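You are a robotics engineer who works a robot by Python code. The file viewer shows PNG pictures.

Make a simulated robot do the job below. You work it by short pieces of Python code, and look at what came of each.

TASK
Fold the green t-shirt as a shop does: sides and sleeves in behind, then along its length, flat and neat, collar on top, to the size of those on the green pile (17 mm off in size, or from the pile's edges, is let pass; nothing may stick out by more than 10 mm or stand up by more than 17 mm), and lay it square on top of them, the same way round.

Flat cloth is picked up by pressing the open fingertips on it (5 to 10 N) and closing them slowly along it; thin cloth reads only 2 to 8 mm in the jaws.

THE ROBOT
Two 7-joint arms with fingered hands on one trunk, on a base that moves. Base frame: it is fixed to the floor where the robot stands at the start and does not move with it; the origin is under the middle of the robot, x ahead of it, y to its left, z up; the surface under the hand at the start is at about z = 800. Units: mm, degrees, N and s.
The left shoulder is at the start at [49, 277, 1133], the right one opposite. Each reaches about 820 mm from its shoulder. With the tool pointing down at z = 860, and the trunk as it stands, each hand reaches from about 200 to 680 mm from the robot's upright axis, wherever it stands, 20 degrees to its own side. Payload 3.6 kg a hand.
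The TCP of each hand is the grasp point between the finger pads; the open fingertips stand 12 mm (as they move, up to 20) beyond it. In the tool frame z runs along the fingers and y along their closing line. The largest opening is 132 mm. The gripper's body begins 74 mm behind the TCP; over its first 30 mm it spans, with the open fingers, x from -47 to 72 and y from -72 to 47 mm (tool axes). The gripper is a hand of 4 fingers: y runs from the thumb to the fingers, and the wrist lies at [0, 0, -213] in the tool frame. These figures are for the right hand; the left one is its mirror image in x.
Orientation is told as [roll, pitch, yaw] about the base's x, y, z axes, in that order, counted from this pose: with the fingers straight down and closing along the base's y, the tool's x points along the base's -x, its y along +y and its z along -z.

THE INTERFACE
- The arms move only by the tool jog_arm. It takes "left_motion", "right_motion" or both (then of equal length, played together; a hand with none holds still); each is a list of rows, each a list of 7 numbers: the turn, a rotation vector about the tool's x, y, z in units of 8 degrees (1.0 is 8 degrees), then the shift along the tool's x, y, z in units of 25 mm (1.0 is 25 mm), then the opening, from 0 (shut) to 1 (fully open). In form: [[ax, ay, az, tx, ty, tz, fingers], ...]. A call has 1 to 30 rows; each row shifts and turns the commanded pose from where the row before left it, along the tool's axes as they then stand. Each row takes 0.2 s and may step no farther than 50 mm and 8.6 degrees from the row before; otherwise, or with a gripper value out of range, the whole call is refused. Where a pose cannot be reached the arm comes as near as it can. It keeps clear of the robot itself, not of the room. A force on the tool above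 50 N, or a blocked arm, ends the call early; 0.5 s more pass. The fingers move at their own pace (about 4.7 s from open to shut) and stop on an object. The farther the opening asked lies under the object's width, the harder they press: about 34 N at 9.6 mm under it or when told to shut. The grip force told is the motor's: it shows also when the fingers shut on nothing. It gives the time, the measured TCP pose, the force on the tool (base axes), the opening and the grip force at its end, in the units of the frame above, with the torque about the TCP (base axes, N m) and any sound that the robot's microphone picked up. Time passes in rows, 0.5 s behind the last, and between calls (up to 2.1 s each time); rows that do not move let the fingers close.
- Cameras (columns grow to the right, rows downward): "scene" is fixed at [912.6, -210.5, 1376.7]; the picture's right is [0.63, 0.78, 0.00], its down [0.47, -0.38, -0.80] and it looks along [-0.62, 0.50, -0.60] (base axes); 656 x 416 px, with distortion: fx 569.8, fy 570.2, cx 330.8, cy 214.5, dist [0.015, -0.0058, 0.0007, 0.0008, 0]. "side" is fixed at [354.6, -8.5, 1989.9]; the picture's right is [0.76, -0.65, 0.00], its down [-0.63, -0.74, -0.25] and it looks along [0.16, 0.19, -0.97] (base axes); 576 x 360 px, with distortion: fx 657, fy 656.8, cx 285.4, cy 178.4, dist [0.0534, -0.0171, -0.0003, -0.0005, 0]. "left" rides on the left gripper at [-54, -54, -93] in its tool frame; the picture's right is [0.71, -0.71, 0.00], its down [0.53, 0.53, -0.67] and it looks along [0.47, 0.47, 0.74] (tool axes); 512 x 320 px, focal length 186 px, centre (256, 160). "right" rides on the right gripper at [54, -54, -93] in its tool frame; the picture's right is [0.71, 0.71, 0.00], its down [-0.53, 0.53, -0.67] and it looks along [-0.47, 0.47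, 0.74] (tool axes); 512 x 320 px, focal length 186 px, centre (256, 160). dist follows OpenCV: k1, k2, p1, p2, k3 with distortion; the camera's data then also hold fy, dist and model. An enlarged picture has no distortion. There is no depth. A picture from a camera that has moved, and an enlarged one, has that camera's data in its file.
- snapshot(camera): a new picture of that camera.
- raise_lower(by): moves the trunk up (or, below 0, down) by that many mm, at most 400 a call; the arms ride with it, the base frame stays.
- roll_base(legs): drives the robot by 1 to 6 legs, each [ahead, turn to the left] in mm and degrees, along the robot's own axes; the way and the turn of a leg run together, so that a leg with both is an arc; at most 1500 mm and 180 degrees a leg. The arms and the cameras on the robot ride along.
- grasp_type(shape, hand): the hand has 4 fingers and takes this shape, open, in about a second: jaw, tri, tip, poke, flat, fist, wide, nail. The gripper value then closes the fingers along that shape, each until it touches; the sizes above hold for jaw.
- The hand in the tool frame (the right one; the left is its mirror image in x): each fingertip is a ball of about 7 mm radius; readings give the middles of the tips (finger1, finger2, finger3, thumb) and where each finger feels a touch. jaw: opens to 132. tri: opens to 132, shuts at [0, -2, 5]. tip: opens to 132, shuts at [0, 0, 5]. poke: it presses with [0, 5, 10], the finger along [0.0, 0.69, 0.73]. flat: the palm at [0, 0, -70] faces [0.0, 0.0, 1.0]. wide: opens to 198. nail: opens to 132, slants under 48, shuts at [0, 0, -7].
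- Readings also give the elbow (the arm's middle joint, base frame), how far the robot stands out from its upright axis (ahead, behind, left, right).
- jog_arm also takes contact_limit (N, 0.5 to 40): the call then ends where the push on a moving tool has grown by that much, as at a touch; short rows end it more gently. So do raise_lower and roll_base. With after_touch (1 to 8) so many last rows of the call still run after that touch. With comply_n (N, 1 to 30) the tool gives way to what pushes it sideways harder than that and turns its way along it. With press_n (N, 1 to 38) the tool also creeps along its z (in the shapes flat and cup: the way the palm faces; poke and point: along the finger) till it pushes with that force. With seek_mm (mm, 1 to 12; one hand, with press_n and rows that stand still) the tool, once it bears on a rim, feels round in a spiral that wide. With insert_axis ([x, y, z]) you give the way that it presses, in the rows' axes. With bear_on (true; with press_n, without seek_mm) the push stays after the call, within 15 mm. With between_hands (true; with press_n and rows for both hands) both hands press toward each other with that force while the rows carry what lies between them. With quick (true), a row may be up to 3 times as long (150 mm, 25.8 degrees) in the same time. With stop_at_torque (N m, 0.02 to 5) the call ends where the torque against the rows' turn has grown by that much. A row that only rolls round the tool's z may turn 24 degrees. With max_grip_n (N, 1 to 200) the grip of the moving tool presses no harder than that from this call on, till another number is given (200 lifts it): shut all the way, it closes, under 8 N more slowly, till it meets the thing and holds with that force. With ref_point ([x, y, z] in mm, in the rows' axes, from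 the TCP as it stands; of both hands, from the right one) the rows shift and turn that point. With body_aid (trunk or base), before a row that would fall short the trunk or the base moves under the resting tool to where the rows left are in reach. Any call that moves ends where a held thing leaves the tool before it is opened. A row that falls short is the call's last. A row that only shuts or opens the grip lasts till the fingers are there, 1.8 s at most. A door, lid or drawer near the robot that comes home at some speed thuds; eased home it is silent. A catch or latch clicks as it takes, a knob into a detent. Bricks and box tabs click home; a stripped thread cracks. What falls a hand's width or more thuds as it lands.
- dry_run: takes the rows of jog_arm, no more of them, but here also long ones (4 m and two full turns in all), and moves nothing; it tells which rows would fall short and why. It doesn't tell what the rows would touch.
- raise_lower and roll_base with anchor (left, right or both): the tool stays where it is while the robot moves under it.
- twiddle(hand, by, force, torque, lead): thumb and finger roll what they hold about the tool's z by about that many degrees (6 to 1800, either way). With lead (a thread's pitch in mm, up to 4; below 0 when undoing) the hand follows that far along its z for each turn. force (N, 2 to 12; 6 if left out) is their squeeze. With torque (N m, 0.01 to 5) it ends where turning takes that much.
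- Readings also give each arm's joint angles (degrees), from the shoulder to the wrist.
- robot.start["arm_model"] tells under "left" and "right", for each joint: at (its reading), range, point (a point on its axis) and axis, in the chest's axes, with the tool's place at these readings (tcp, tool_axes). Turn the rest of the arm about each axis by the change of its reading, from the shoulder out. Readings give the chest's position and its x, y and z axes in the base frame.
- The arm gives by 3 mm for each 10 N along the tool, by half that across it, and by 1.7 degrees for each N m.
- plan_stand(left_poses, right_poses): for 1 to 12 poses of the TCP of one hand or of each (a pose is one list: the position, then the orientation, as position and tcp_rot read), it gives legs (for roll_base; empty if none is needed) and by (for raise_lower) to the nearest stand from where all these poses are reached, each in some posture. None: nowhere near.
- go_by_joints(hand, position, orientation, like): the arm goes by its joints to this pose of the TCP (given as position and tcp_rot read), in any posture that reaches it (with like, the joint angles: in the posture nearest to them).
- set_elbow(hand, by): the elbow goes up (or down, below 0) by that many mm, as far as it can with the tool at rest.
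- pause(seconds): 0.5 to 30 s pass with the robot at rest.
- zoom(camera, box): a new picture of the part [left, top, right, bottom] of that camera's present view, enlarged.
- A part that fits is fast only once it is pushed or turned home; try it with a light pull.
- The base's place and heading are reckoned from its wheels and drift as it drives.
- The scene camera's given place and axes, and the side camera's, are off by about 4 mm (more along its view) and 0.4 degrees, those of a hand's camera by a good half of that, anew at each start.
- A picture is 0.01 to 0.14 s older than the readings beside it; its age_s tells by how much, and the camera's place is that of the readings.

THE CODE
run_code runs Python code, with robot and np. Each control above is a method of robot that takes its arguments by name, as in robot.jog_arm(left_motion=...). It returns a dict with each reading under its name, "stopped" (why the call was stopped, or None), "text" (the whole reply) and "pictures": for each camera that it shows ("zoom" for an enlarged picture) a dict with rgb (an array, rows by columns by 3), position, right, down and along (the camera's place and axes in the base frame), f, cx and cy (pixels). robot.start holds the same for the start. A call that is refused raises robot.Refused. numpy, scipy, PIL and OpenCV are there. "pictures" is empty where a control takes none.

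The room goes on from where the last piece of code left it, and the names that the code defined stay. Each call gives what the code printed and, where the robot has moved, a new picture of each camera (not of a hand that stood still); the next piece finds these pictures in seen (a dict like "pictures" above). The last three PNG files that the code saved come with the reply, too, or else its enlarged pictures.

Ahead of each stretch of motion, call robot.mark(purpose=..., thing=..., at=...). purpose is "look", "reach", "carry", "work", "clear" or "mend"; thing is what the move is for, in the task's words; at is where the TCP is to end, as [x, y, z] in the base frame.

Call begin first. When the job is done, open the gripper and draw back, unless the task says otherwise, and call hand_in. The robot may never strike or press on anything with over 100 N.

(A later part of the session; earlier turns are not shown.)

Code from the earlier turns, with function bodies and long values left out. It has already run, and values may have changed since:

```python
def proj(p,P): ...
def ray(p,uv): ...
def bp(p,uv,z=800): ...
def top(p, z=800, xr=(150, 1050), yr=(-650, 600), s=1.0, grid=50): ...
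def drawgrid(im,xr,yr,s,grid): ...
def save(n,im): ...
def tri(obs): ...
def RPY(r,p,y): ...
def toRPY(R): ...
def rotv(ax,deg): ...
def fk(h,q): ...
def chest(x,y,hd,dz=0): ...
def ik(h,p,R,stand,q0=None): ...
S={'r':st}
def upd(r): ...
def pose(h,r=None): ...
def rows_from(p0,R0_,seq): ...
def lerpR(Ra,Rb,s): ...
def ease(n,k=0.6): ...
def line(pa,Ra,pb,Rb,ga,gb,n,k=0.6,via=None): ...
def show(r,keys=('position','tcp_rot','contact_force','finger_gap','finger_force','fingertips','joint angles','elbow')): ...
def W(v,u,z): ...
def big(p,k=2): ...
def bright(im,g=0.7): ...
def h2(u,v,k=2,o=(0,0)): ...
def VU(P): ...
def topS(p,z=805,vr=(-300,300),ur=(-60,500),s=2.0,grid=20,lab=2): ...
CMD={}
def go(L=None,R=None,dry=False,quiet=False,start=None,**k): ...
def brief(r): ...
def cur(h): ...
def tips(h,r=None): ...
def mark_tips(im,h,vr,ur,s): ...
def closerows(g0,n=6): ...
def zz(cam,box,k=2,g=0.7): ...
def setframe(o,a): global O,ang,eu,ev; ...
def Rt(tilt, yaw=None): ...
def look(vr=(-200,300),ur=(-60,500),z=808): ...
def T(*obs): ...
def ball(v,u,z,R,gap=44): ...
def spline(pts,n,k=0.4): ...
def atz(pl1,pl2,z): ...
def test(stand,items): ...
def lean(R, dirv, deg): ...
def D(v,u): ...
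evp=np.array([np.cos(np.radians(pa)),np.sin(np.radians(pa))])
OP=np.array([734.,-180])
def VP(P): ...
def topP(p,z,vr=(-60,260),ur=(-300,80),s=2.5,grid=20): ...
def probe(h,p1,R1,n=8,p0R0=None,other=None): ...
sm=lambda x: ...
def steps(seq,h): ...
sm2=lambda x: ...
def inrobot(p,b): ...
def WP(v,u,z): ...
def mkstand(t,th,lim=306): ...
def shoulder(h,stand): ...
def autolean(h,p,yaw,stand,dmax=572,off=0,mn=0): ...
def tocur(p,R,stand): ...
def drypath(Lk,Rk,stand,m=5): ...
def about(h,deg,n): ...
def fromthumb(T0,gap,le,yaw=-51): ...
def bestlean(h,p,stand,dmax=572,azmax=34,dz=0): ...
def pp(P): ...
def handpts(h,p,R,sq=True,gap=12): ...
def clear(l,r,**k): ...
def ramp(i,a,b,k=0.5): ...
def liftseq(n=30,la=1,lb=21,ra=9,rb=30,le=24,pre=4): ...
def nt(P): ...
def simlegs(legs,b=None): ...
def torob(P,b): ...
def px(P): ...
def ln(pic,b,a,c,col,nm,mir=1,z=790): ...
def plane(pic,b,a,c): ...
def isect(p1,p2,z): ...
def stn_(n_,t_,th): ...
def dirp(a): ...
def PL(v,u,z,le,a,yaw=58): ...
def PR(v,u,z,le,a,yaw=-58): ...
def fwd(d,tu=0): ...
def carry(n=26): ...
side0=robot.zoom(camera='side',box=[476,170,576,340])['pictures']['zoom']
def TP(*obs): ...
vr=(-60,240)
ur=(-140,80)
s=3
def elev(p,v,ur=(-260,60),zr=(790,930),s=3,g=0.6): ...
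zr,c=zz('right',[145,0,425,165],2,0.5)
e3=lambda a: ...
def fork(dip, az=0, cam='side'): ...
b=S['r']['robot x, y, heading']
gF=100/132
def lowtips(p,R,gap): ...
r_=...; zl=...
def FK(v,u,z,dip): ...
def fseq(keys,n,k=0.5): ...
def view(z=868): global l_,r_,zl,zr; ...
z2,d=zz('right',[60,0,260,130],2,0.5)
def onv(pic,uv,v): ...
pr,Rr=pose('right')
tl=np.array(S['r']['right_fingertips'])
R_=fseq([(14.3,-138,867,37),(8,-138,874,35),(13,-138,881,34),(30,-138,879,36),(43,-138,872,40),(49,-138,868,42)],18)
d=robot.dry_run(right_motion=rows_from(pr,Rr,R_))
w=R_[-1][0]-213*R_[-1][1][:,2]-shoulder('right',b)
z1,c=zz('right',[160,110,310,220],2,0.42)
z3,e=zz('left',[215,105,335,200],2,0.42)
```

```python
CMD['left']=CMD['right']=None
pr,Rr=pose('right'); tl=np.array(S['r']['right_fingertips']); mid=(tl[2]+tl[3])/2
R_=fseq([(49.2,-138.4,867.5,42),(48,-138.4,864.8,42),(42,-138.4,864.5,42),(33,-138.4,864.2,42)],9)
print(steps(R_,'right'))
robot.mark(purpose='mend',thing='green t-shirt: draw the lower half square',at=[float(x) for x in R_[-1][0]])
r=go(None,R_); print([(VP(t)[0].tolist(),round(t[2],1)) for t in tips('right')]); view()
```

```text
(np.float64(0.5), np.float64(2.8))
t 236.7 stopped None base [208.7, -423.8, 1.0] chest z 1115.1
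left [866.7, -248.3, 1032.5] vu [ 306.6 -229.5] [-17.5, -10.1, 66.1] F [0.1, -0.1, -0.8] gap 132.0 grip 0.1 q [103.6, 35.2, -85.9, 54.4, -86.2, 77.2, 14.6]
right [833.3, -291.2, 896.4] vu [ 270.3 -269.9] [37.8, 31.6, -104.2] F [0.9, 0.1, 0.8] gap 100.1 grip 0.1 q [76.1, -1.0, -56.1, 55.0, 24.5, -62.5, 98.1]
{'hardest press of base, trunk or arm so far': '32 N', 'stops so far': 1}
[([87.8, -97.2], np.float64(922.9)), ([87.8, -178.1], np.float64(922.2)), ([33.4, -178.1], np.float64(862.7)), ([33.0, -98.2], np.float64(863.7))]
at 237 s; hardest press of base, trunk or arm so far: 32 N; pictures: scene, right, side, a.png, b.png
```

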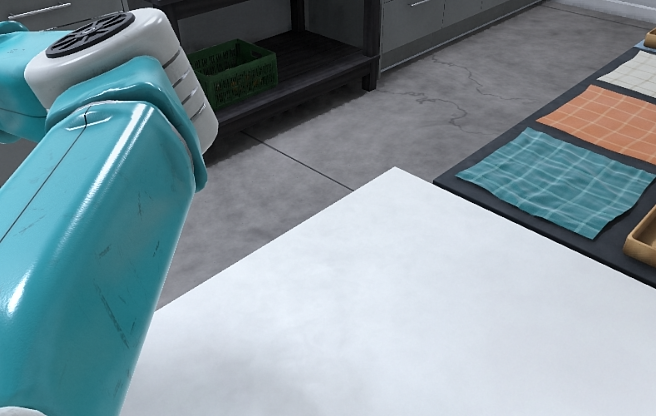

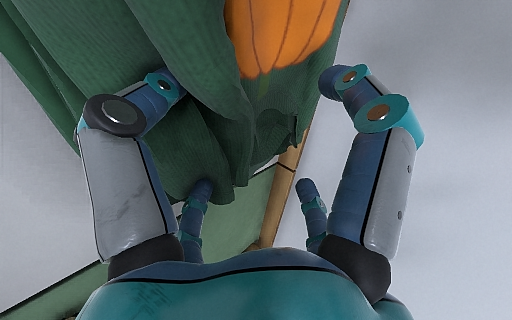

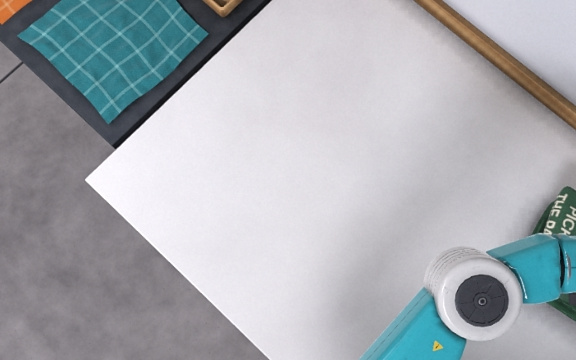

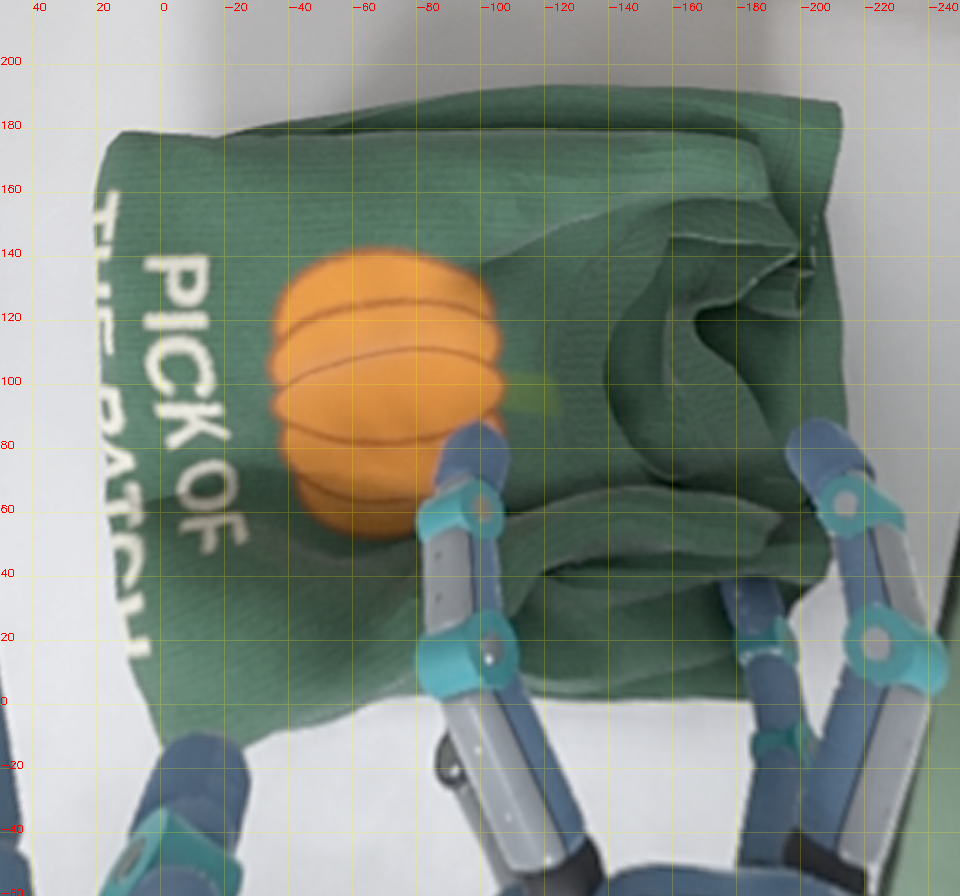

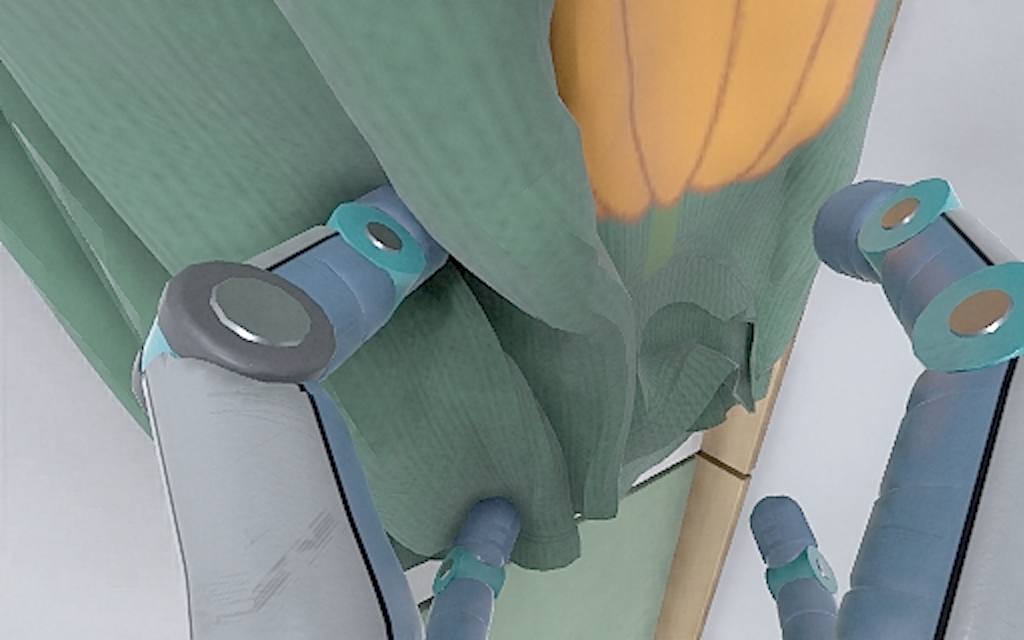

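```python
CMD['left']=CMD['right']=None
pr,Rr=pose('right'); tl=np.array(S['r']['right_fingertips']); mid=(tl[2]+tl[3])/2
R_=fseq([(33.2,-138.2,863.2,42),(32,-138.2,871,42),(26,-138.5,880,41),(0,-140,892,40),(-45,-145,915,40)],12)
print(steps(R_,'right'))
robot.mark(purpose='clear',thing='green t-shirt',at=[float(x) for x in R_[-1][0]])
r=go(None,R_); view()
zs2=robot.zoom(camera='side',box=[476,170,576,340])['pictures']['zoom']
save('c.png',np.hstack([topP(zs2,848,vr,ur,s,20),topP(side0,848,vr,ur,s,20)]))
```

```text
(np.float64(0.8), np.float64(10.8))
t 239.3 stopped None base [208.7, -423.8, 1.0] chest z 1114.5
left [866.7, -248.3, 1032.4] vu [ 306.6 -229.5] [-17.5, -10.1, 66.1] F [0.1, -0.2, -0.9] gap 132.0 grip 0.1 q [103.7, 35.2, -85.9, 54.4, -86.2, 77.3, 14.5]
right [760.8, -324.3, 949.3] vu [ 195.7 -297.9] [40.6, 33.2, -103.3] F [0.4, 0.2, -0.2] gap 98.9 grip 0.0 q [71.6, 9.2, -56.3, 88.0, 21.0, -82.3, 106.8]
{'hardest press of base, trunk or arm so far': '32 N', 'stops so far': 1}
at 239 s; hardest press of base, trunk or arm so far: 32 N; pictures: scene, right, side, a.png, b.png, c.png
```

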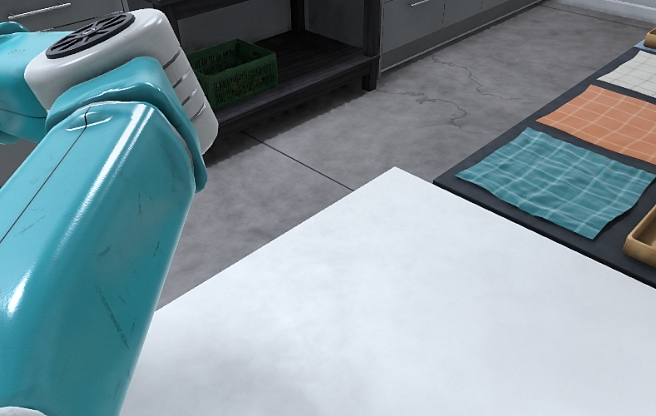

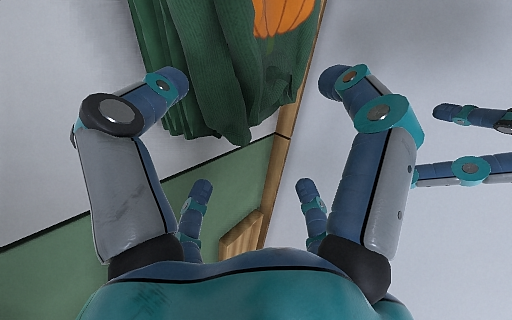

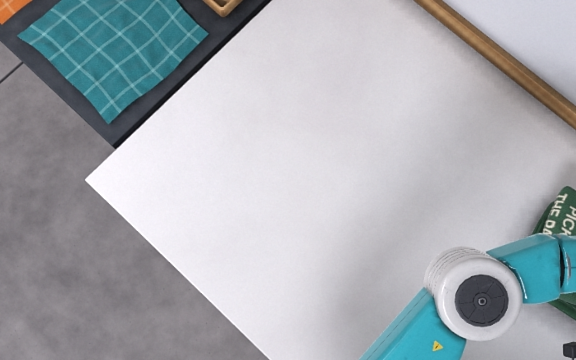

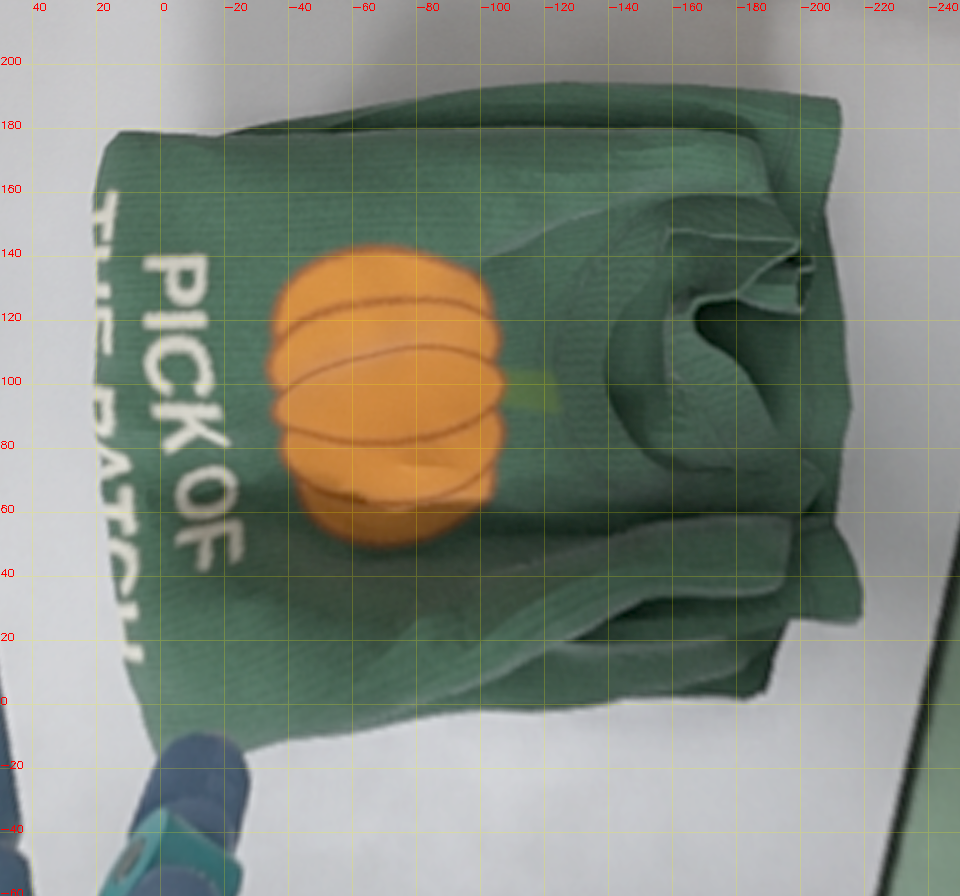

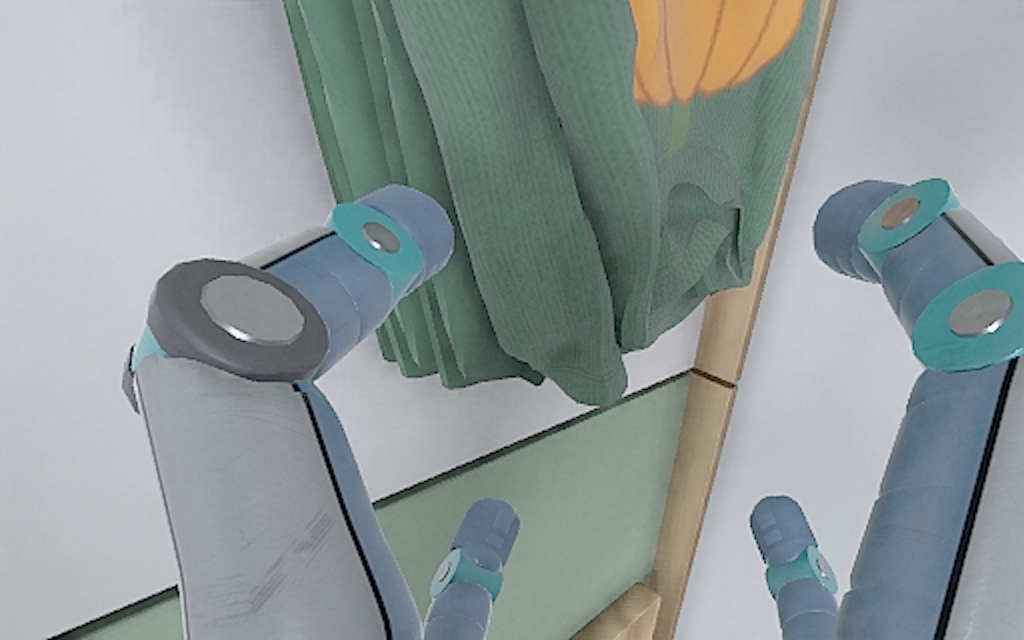

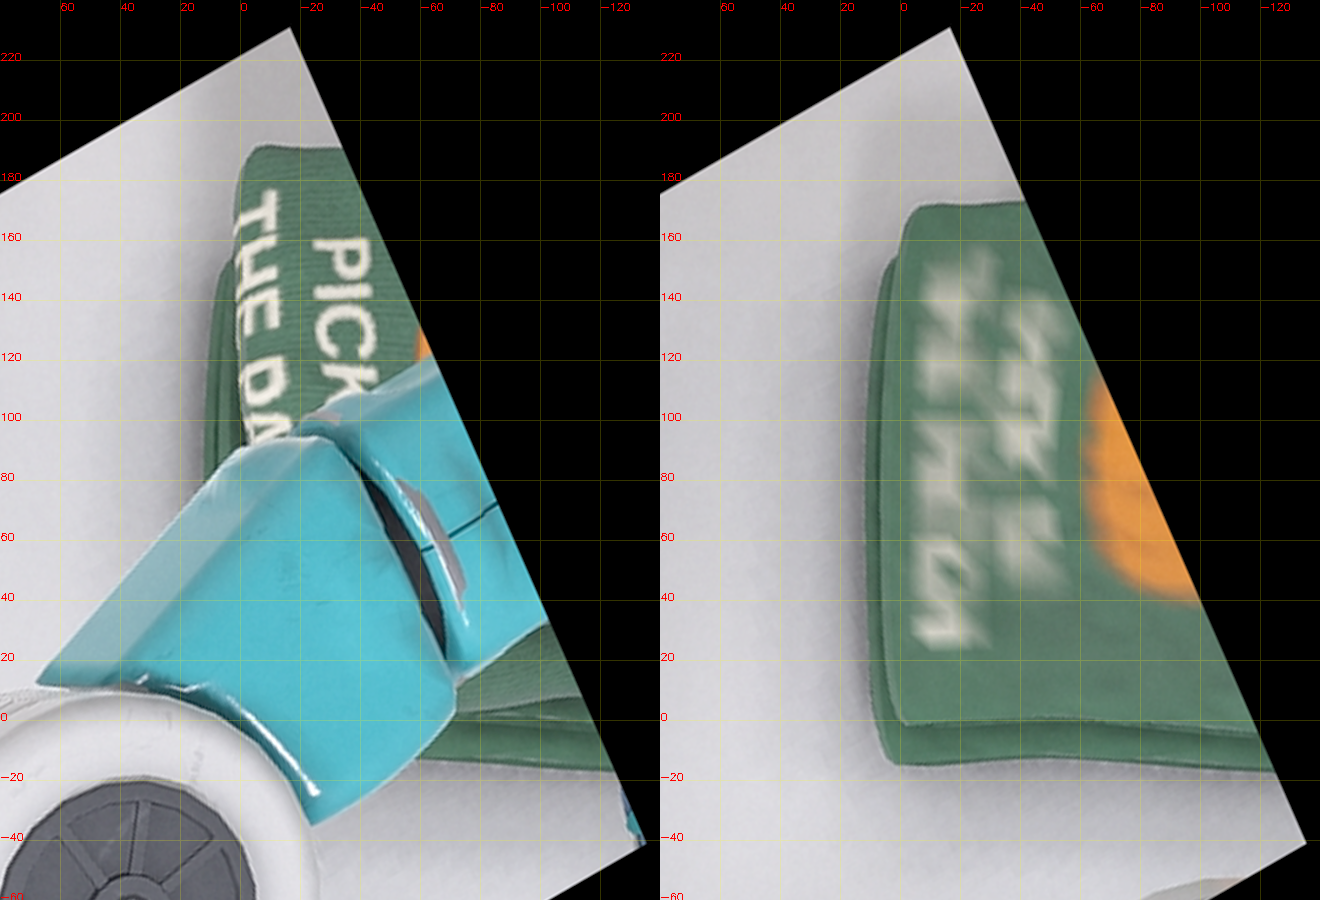

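```python
z1,c=zz('right',[190,70,300,160],2,0.42); save('a.png',c)
z3,e=zz('left',[255,120,335,200],2,0.42); save('b.png',e)
print(VP(r_['position']),r_['position'][2])
```

```text
[[-93.6 -69.2]] 1007.8
at 239 s; hardest press of base, trunk or arm so far: 32 N; pictures: a.png, b.png
```

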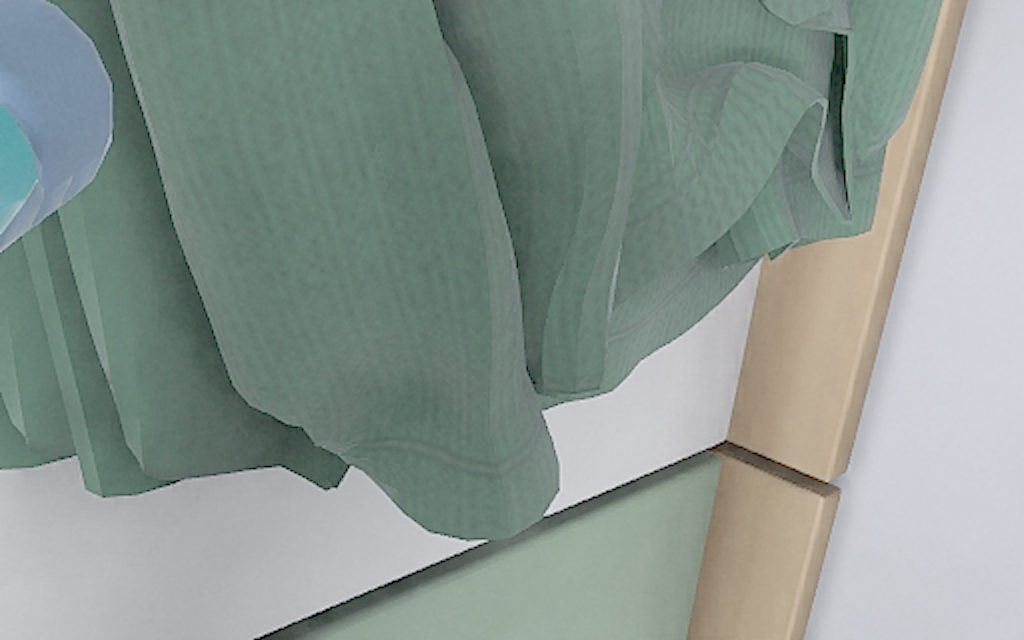

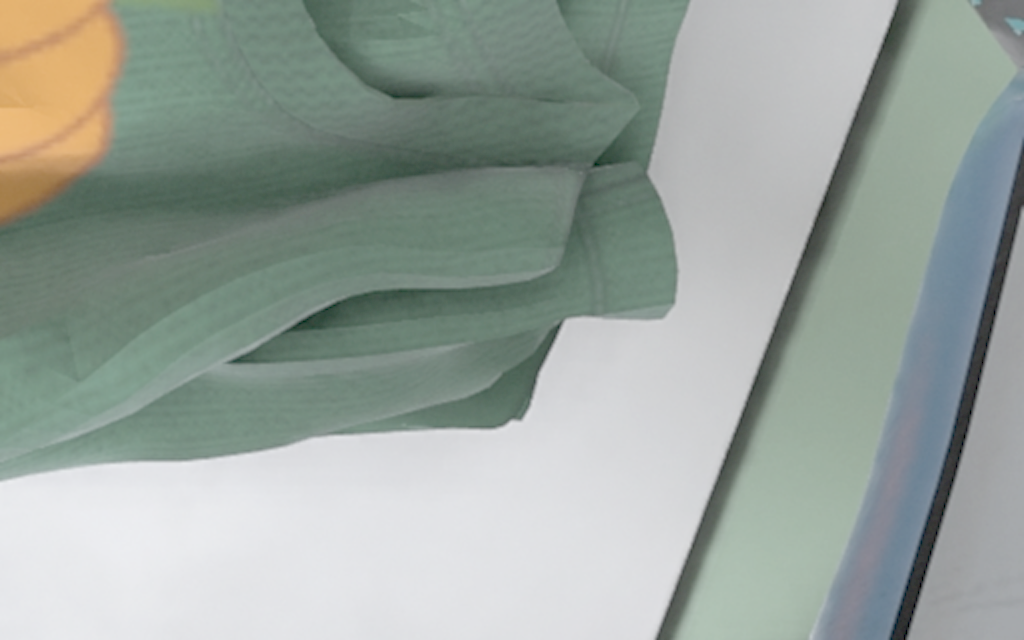

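```python
print('shoulder corner outer',TP((z1,(540,391)),(z3,(556,267))))
print('shoulder corner inner',TP((z1,(602,391)),(z3,(585,170))))
print('hem end outer',TP((z1,(490,540)),(z3,(668,317))))
print('hem end top',TP((z1,(558,485)),(z3,(668,210))))
print('hem stitch',TP((z1,(495,470)),(z3,(598,312))))
print('edge at u-150',TP((z1,(560,260)),(z3,(390,287))))
print('pile neck pt',VP(bp(z1,h2(332,489),850)))
print('far neck tip',TP((z1,(849,218)),(zl,(0,0))) if False else '')
for h in ('left','right'): print(h,S['r'][h+'_joint angles'])
```

```text
shoulder corner outer ([44.2, -186.2], 883.4, [(1.1, 9.2), (-7.1, -3.2)])
shoulder corner inner ([61.9, -192.8], 881.7, [(0.2, 2.6), (-2.1, -1.0)])
hem end outer ([32.2, -210.3], 881.6, [(1.4, 8.4), (-6.6, -3.6)])
hem end top ([52.9, -210.1], 879.0, [(0.7, 4.9), (-4.2, -2.1)])
hem stitch ([33.9, -196.2], 882.2, [(1.1, 7.8), (-5.9, -3.0)])
edge at u-150 ([42.2, -156.4], 889.6, [(-0.2, -3.3), (2.4, 0.8)])
pile neck pt [[  25.  -206.4]]
far neck tip 
left [103.7, 35.2, -85.9, 54.4, -86.2, 77.3, 14.5]
right [71.6, 9.2, -56.3, 88.0, 21.0, -82.3, 106.8]
at 239 s; hardest press of base, trunk or arm so far: 32 N; pictures: none, as the robot has not moved
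```

```python
CMD['left']=CMD['right']=None
pl,Rl=pose('left'); pr,Rr=pose('right')
print(bestlean('left',WP(52,-172,890),b),bestlean('left',WP(10,-186,880),b),bestlean('left',WP(52,-172,935),b))
KA=PL(53,-171,922,13,150,yaw=90); gA=28/132
L=line(pl,Rl,*KA,1,gA,20,k=0.6,via=WP(85,-165,1010)); L=[(p,R,max(gA,1-(i+1)*0.06)) for i,(p,R,g) in enumerate(L)]
pB=FK(-85,-140,925,36)
R_=line(pr,Rr,pB[0],pB[1],gF,gF,10)+[pB]*10
def clear2(l,r,gl,sq=False):
    a,ra=handpts('left',l[0],l[1],sq=sq,gap=gl)
    P=[]
    for dx,dy in ((1,0),(0,1),(-1,0),(0,-1)):
        for (rr,z,rad) in ((57,5,8),(66,-14,10),(76,-38,12),(57,-58,12),(37,-78,12)): P.append((dx*rr,dy*rr,z,rad))
    P+= [(0,0,-110,45),(0,0,-160,45),(0,0,-210,52),(58,-58,-100,22)]
    P=np.array(P); c=r[0]+P[:,:3]@r[1].T
    return round((np.linalg.norm(a[:,None]-c[None],axis=2)-ra[:,None]-P[None,:,3]).min())
print(steps(L,'left'),steps(R_,'right'),[clear2(a,c,max(a[2]*132,132-5.6*i)) for i,(a,c) in enumerate(zip(L,R_))])
print('later',clear2(PL(10,-186,880,8,150,yaw=90),pB,12,True),clear2(PL(30,-186,930,8,150,yaw=90),pB,12,True))
d=robot.dry_run(left_motion=rows_from(pl,Rl,L),right_motion=rows_from(pr,Rr,R_)); print(d['text'][:140])
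```

```text
(np.float64(12.0), 144) (np.float64(5.0), 139) (np.float64(11.0), 144)
(np.float64(3.1), np.float64(9.5)) (np.float64(0.5), np.float64(5.9)) [34, 35, 37, 33, 31, 27, 25, 24, 22, 22, 23, 26, 27, 22, 20, 20, 20, 20, 21, 21]
later -17 0
every row is in reach
left fingertips at the last pose, as now bent (base frame): [[808.0, -232.0, 921.0], [775.0, -348.0, 902.0], [870.0, -
at 239 s; hardest press of base, trunk or arm so far: 32 N; pictures: scene, side
```

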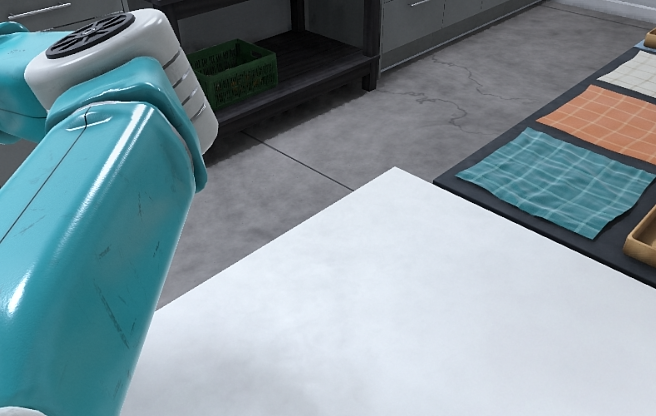

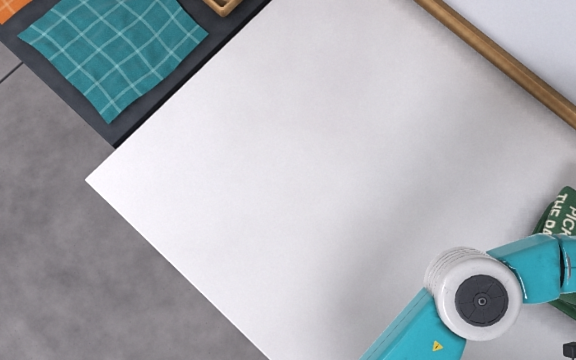

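```python
pB=FK(-125,-165,900,24)
R_=line(pr,Rr,pB[0],pB[1],gF,gF,14)+[pB]*6
print(steps(R_,'right'),[clear2(a,c,max(a[2]*132,132-5.6*i)) for i,(a,c) in enumerate(zip(L,R_))])
print('later',clear2(PL(10,-186,880,8,150,yaw=90),pB,12,True),clear2(PL(30,-186,930,8,150,yaw=90),pB,12,True))
d=robot.dry_run(left_motion=rows_from(pl,Rl,L),right_motion=rows_from(pr,Rr,R_)); print(d['text'][:140])
def view2(bl=[150,60,360,230],br=[150,40,330,170]):
    global zl,zr
    zl,a=zz('left',bl,2,0.45); zr,c=zz('right',br,2,0.45); save('a.png',a); save('b.png',c)
    print([(VP(t)[0].tolist(),round(float(t[2]),1)) for t in tips('left')])
if d['text'].startswith('every row'):
    robot.mark(purpose='mend',thing='green t-shirt: near shoulder corner',at=[float(x) for x in KA[0]])
    r=go(L,R_); view2()
```

```text
(np.float64(1.5), np.float64(8.9)) [35, 39, 44, 44, 46, 47, 48, 51, 52, 54, 56, 59, 62, 65, 65, 66, 68, 70, 72, 72]
later 42 52
every row is in reach
left fingertips at the last pose, as now bent (base frame): [[808.0, -232.0, 921.0], [775.0, -348.0, 902.0], [870.0, -
t 243.7 stopped None base [208.7, -423.8, 1.0] chest z 1115.1
left [841.1, -322.8, 922.3] vu [ 275.9 -302. ] [-11.3, 6.4, 108.7] F [0.5, -0.1, -0.8] gap 28.1 grip 0.0 q [96.1, 24.7, -86.9, 51.0, -84.4, 72.2, 64.0]
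right [681.8, -373.2, 939.5] vu [ 113.4 -341.2] [57.5, 39.9, -92.6] F [0.6, -0.1, 0.0] gap 98.9 grip 0.1 q [60.2, 18.4, -66.9, 116.0, -1.5, -89.1, 118.1]
{'hardest press of base, trunk or arm so far': '32 N', 'stops so far': 1}
[([53.5, -79.4], 917.0), ([34.1, -171.2], 913.6), ([51.1, -260.5], 937.3), ([74.8, -170.9], 921.5)]
at 244 s; hardest press of base, trunk or arm so far: 32 N; pictures: scene, right, left, side, a.png, b.png
```

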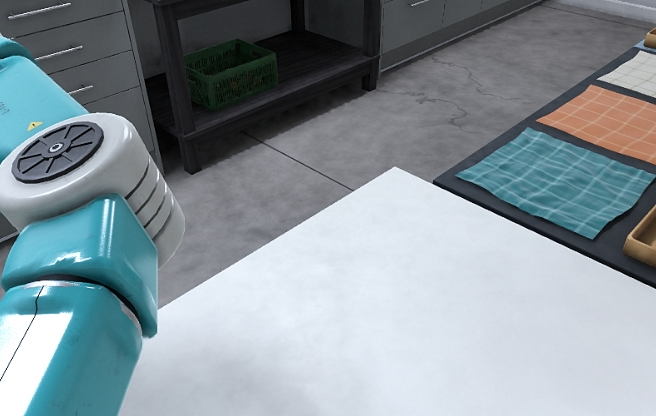

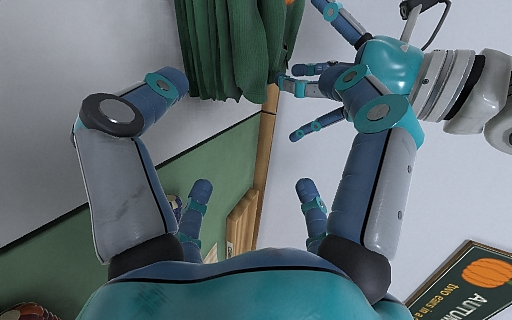

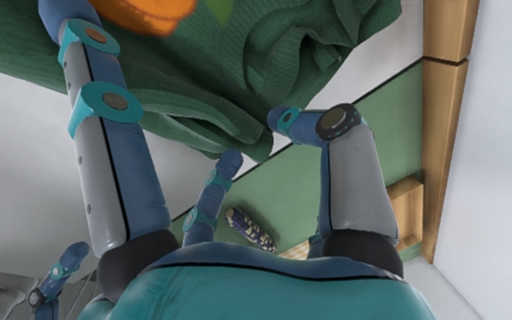

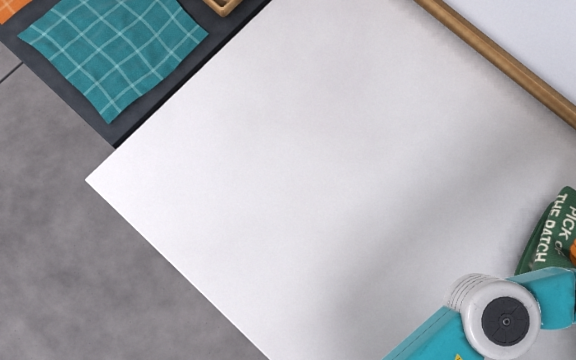

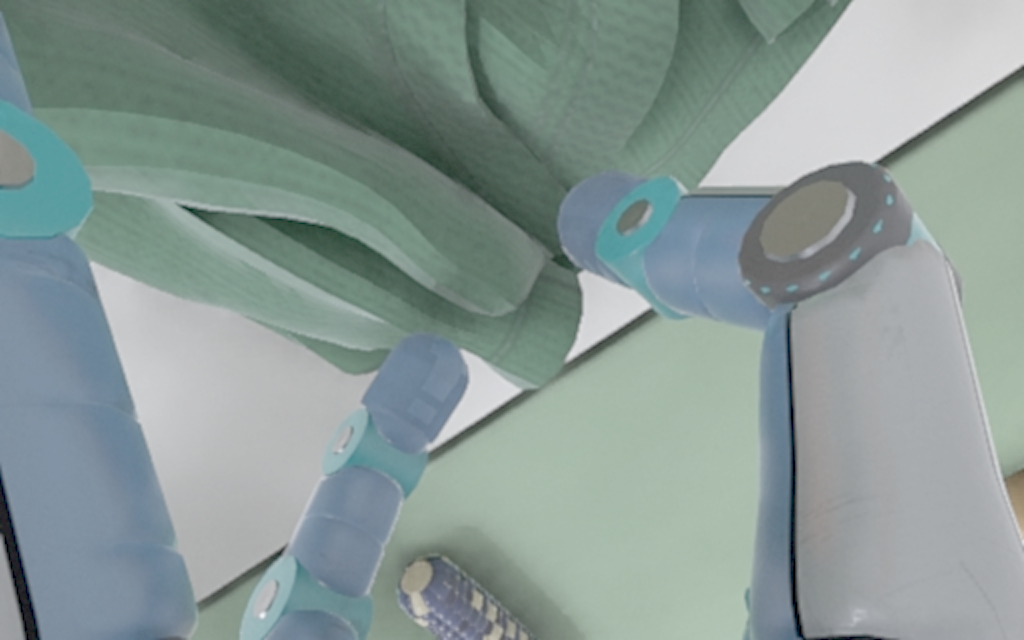

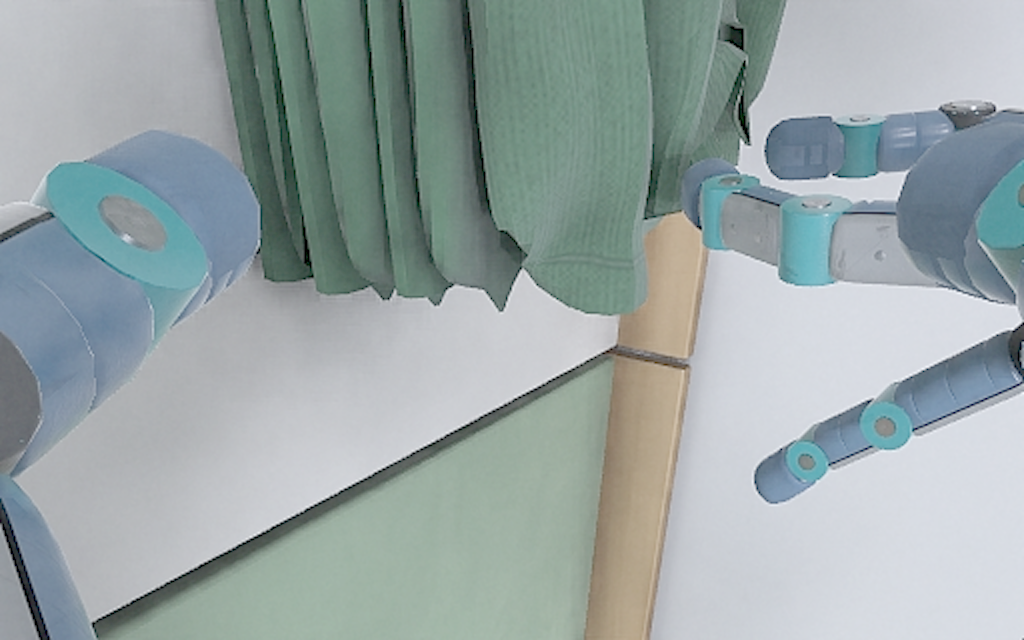

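```python
print('corner outer',TP((zl,(516,309)),(zr,(650,217))),TP((zl,(516,309)),(z3,(556,267))),TP((zl,(516,309)),(z1,(540,391))))
print('corner inner',TP((zl,(547,252)),(zr,(683,210))),TP((zl,(547,252)),(z3,(585,170))),TP((zl,(547,252)),(z1,(602,391))))
print('hem outer',TP((zl,(535,388)),(zr,(612,314))),TP((zl,(535,388)),(z3,(668,317))),TP((zl,(535,388)),(z1,(490,540))))
for t in tips('left'): print(np.round(np.ravel(proj(zr,t))*2),np.round(np.ravel(proj(zl,t))*2))
save('a.png',topP(zl,890,(-10,130),(-240,-80),6,10))
```

```text
corner outer ([47.7, -185.1], 885.6, [(-3.7, -4.7), (2.0, 4.5)]) ([46.7, -186.5], 889.5, [(-1.3, 3.1), (-0.9, -3.9)]) ([46.7, -187.4], 881.9, [(-3.4, -4.8), (2.7, 7.8)])
corner inner ([61.9, -183.4], 888.4, [(1.9, 2.5), (-0.9, -2.3)]) ([53.8, -203.2], 853.5, [(-0.5, 2.2), (-1.1, -2.7)]) ([60.2, -188.2], 882.2, [(2.7, 4.3), (-1.9, -6.6)])
hem outer ([32.5, -208.3], 881.5, [(-3.3, -4.5), (2.6, 4.4)]) ([29.4, -214.7], 878.0, [(-0.4, 0.6), (0.0, -1.1)]) ([32.5, -209.0], 882.0, [(-2.2, -3.3), (2.4, 5.4)])
[ 838. -297.] [-103. -100.]
[740. 205.] [439. 388.]
[795. 484.] [798. 578.]
[811. 162.] [606. 256.]
at 244 s; hardest press of base, trunk or arm so far: 32 N; pictures: a.png
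```

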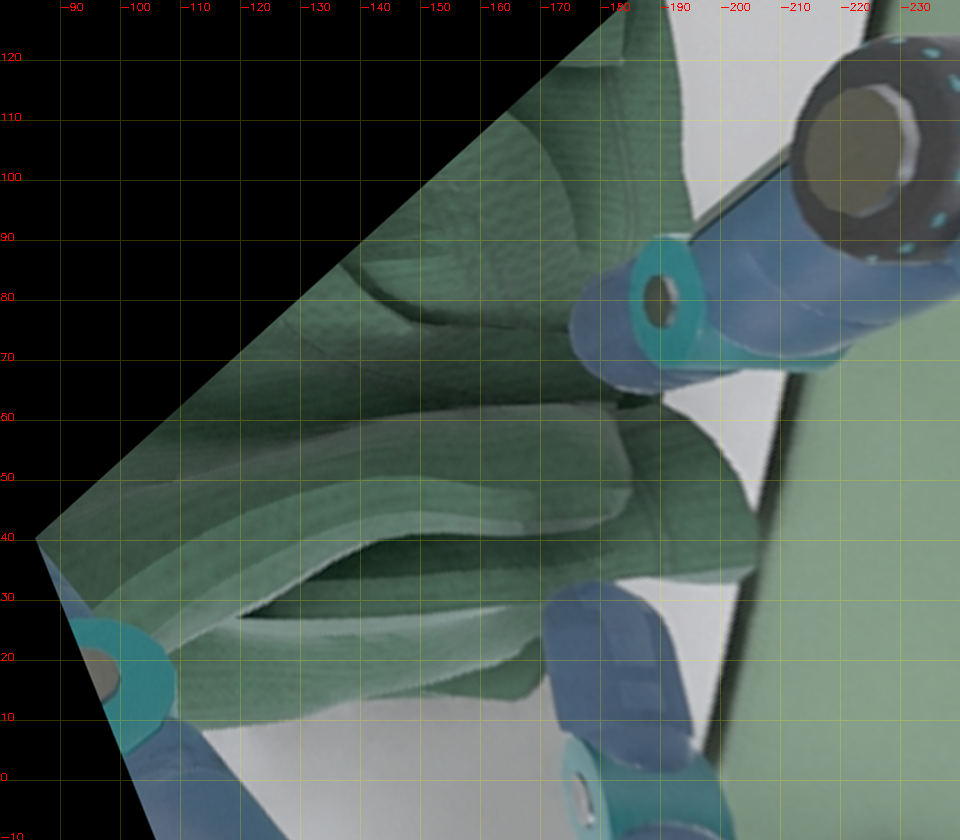

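```python
CMD['left']=CMD['right']=None
pl,Rl=pose('left')
KG=PL(52,-161,901,12,146,yaw=90); g2=32/132
L=line(pl,Rl,*KG,g2,g2,6,via=WP(52,-163,916))
L+=[(KG[0],KG[1],x/132) for x in (20,8,0,0)]
robot.mark(purpose='mend',thing='green t-shirt: near shoulder corner',at=[float(x) for x in KG[0]])
r=go(L,None,max_grip_n=12); view2()
```

```text
t 247.5 stopped None base [208.7, -423.8, 1.0] chest z 1115.1
left [836.4, -314.4, 900.5] vu [ 271.8 -293.3] [-10.1, 6.5, 109.3] F [-0.1, -0.2, -0.4] gap 11.0 grip 11.6 q [93.9, 25.6, -87.3, 52.4, -84.5, 70.9, 64.4]
right [681.8, -373.2, 939.5] vu [ 113.4 -341.2] [57.5, 39.9, -92.6] F [0.6, 0.2, -0.2] gap 98.9 grip 0.1 q [60.2, 18.4, -66.9, 116.0, -1.5, -89.1, 118.1]
{'left_mean force': [-0.01, -0.36, -0.4], 'right_mean force': [0.57, 0.07, -0.04], 'hardest press of base, trunk or arm so far': '32 N', 'stops so far': 1}
[([51.4, -78.1], 890.0), ([44.6, -160.8], 897.6), ([52.0, -243.5], 908.9), ([59.0, -161.3], 898.3)]
at 247 s; hardest press of base, trunk or arm so far: 32 N; pictures: scene, left, side, a.png, b.png
```

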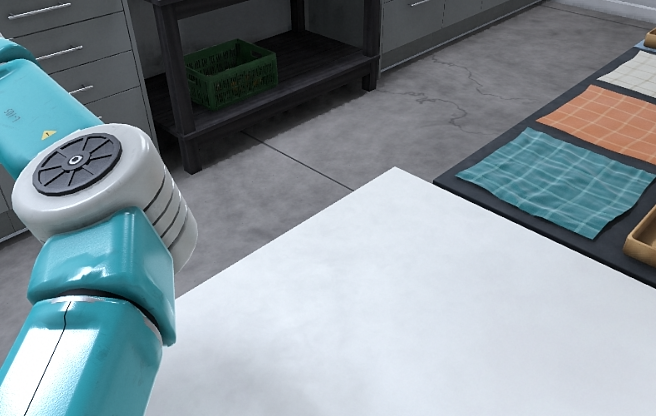

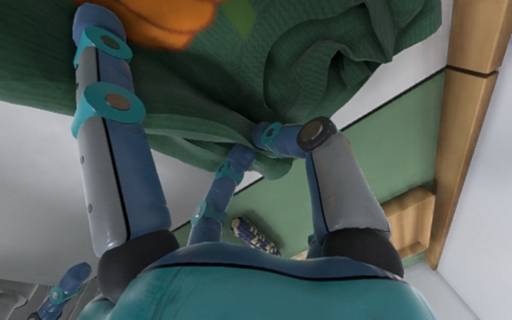

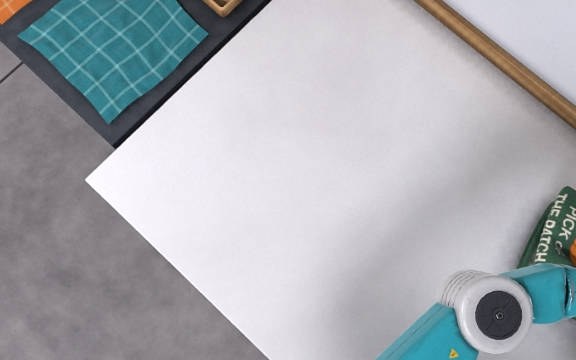

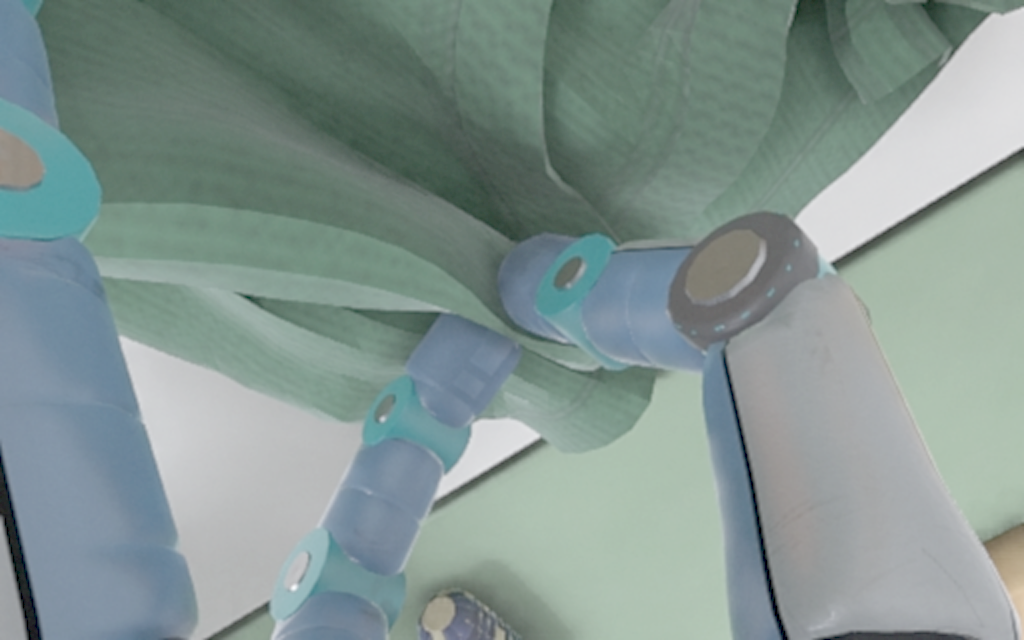

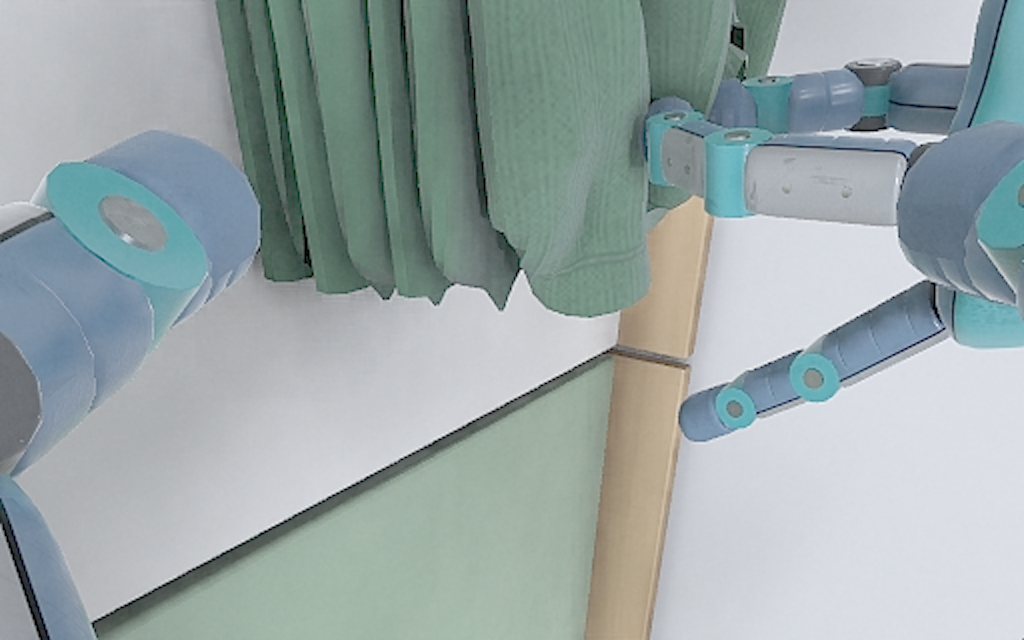

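```python
CMD['left']=CMD['right']=None
pl,Rl=pose('left')
KH=PL(60,-152,946,12,146,yaw=90)
L=line(pl,Rl,*KH,0,0,8,k=0.8,via=WP(52,-160,925))
robot.mark(purpose='mend',thing='green t-shirt: near shoulder corner',at=[float(x) for x in KH[0]])
r=go(L,None,max_grip_n=12); view2(bl=[130,40,360,220],br=[170,0,320,130])
```

```text
t 249.4 stopped None base [208.7, -423.8, 1.0] chest z 1115.2
left [841.6, -303.8, 946.3] vu [ 277.7 -283.1] [-9.8, 6.7, 108.9] F [0.2, 0.0, -0.7] gap 11.0 grip 12.3 q [97.2, 27.7, -85.4, 51.3, -82.2, 75.1, 61.3]
right [681.8, -373.2, 939.5] vu [ 113.4 -341.2] [57.5, 39.9, -92.6] F [0.6, 0.0, 0.0] gap 98.9 grip 0.1 q [60.2, 18.4, -66.9, 116.0, -1.5, -89.1, 118.1]
{'hardest press of base, trunk or arm so far': '32 N', 'stops so far': 1}
[([61.6, -78.3], 933.4), ([53.0, -152.5], 943.4), ([60.0, -227.8], 951.2), ([67.4, -153.1], 944.0)]
at 249 s; hardest press of base, trunk or arm so far: 32 N; pictures: scene, left, side, a.png, b.png
```

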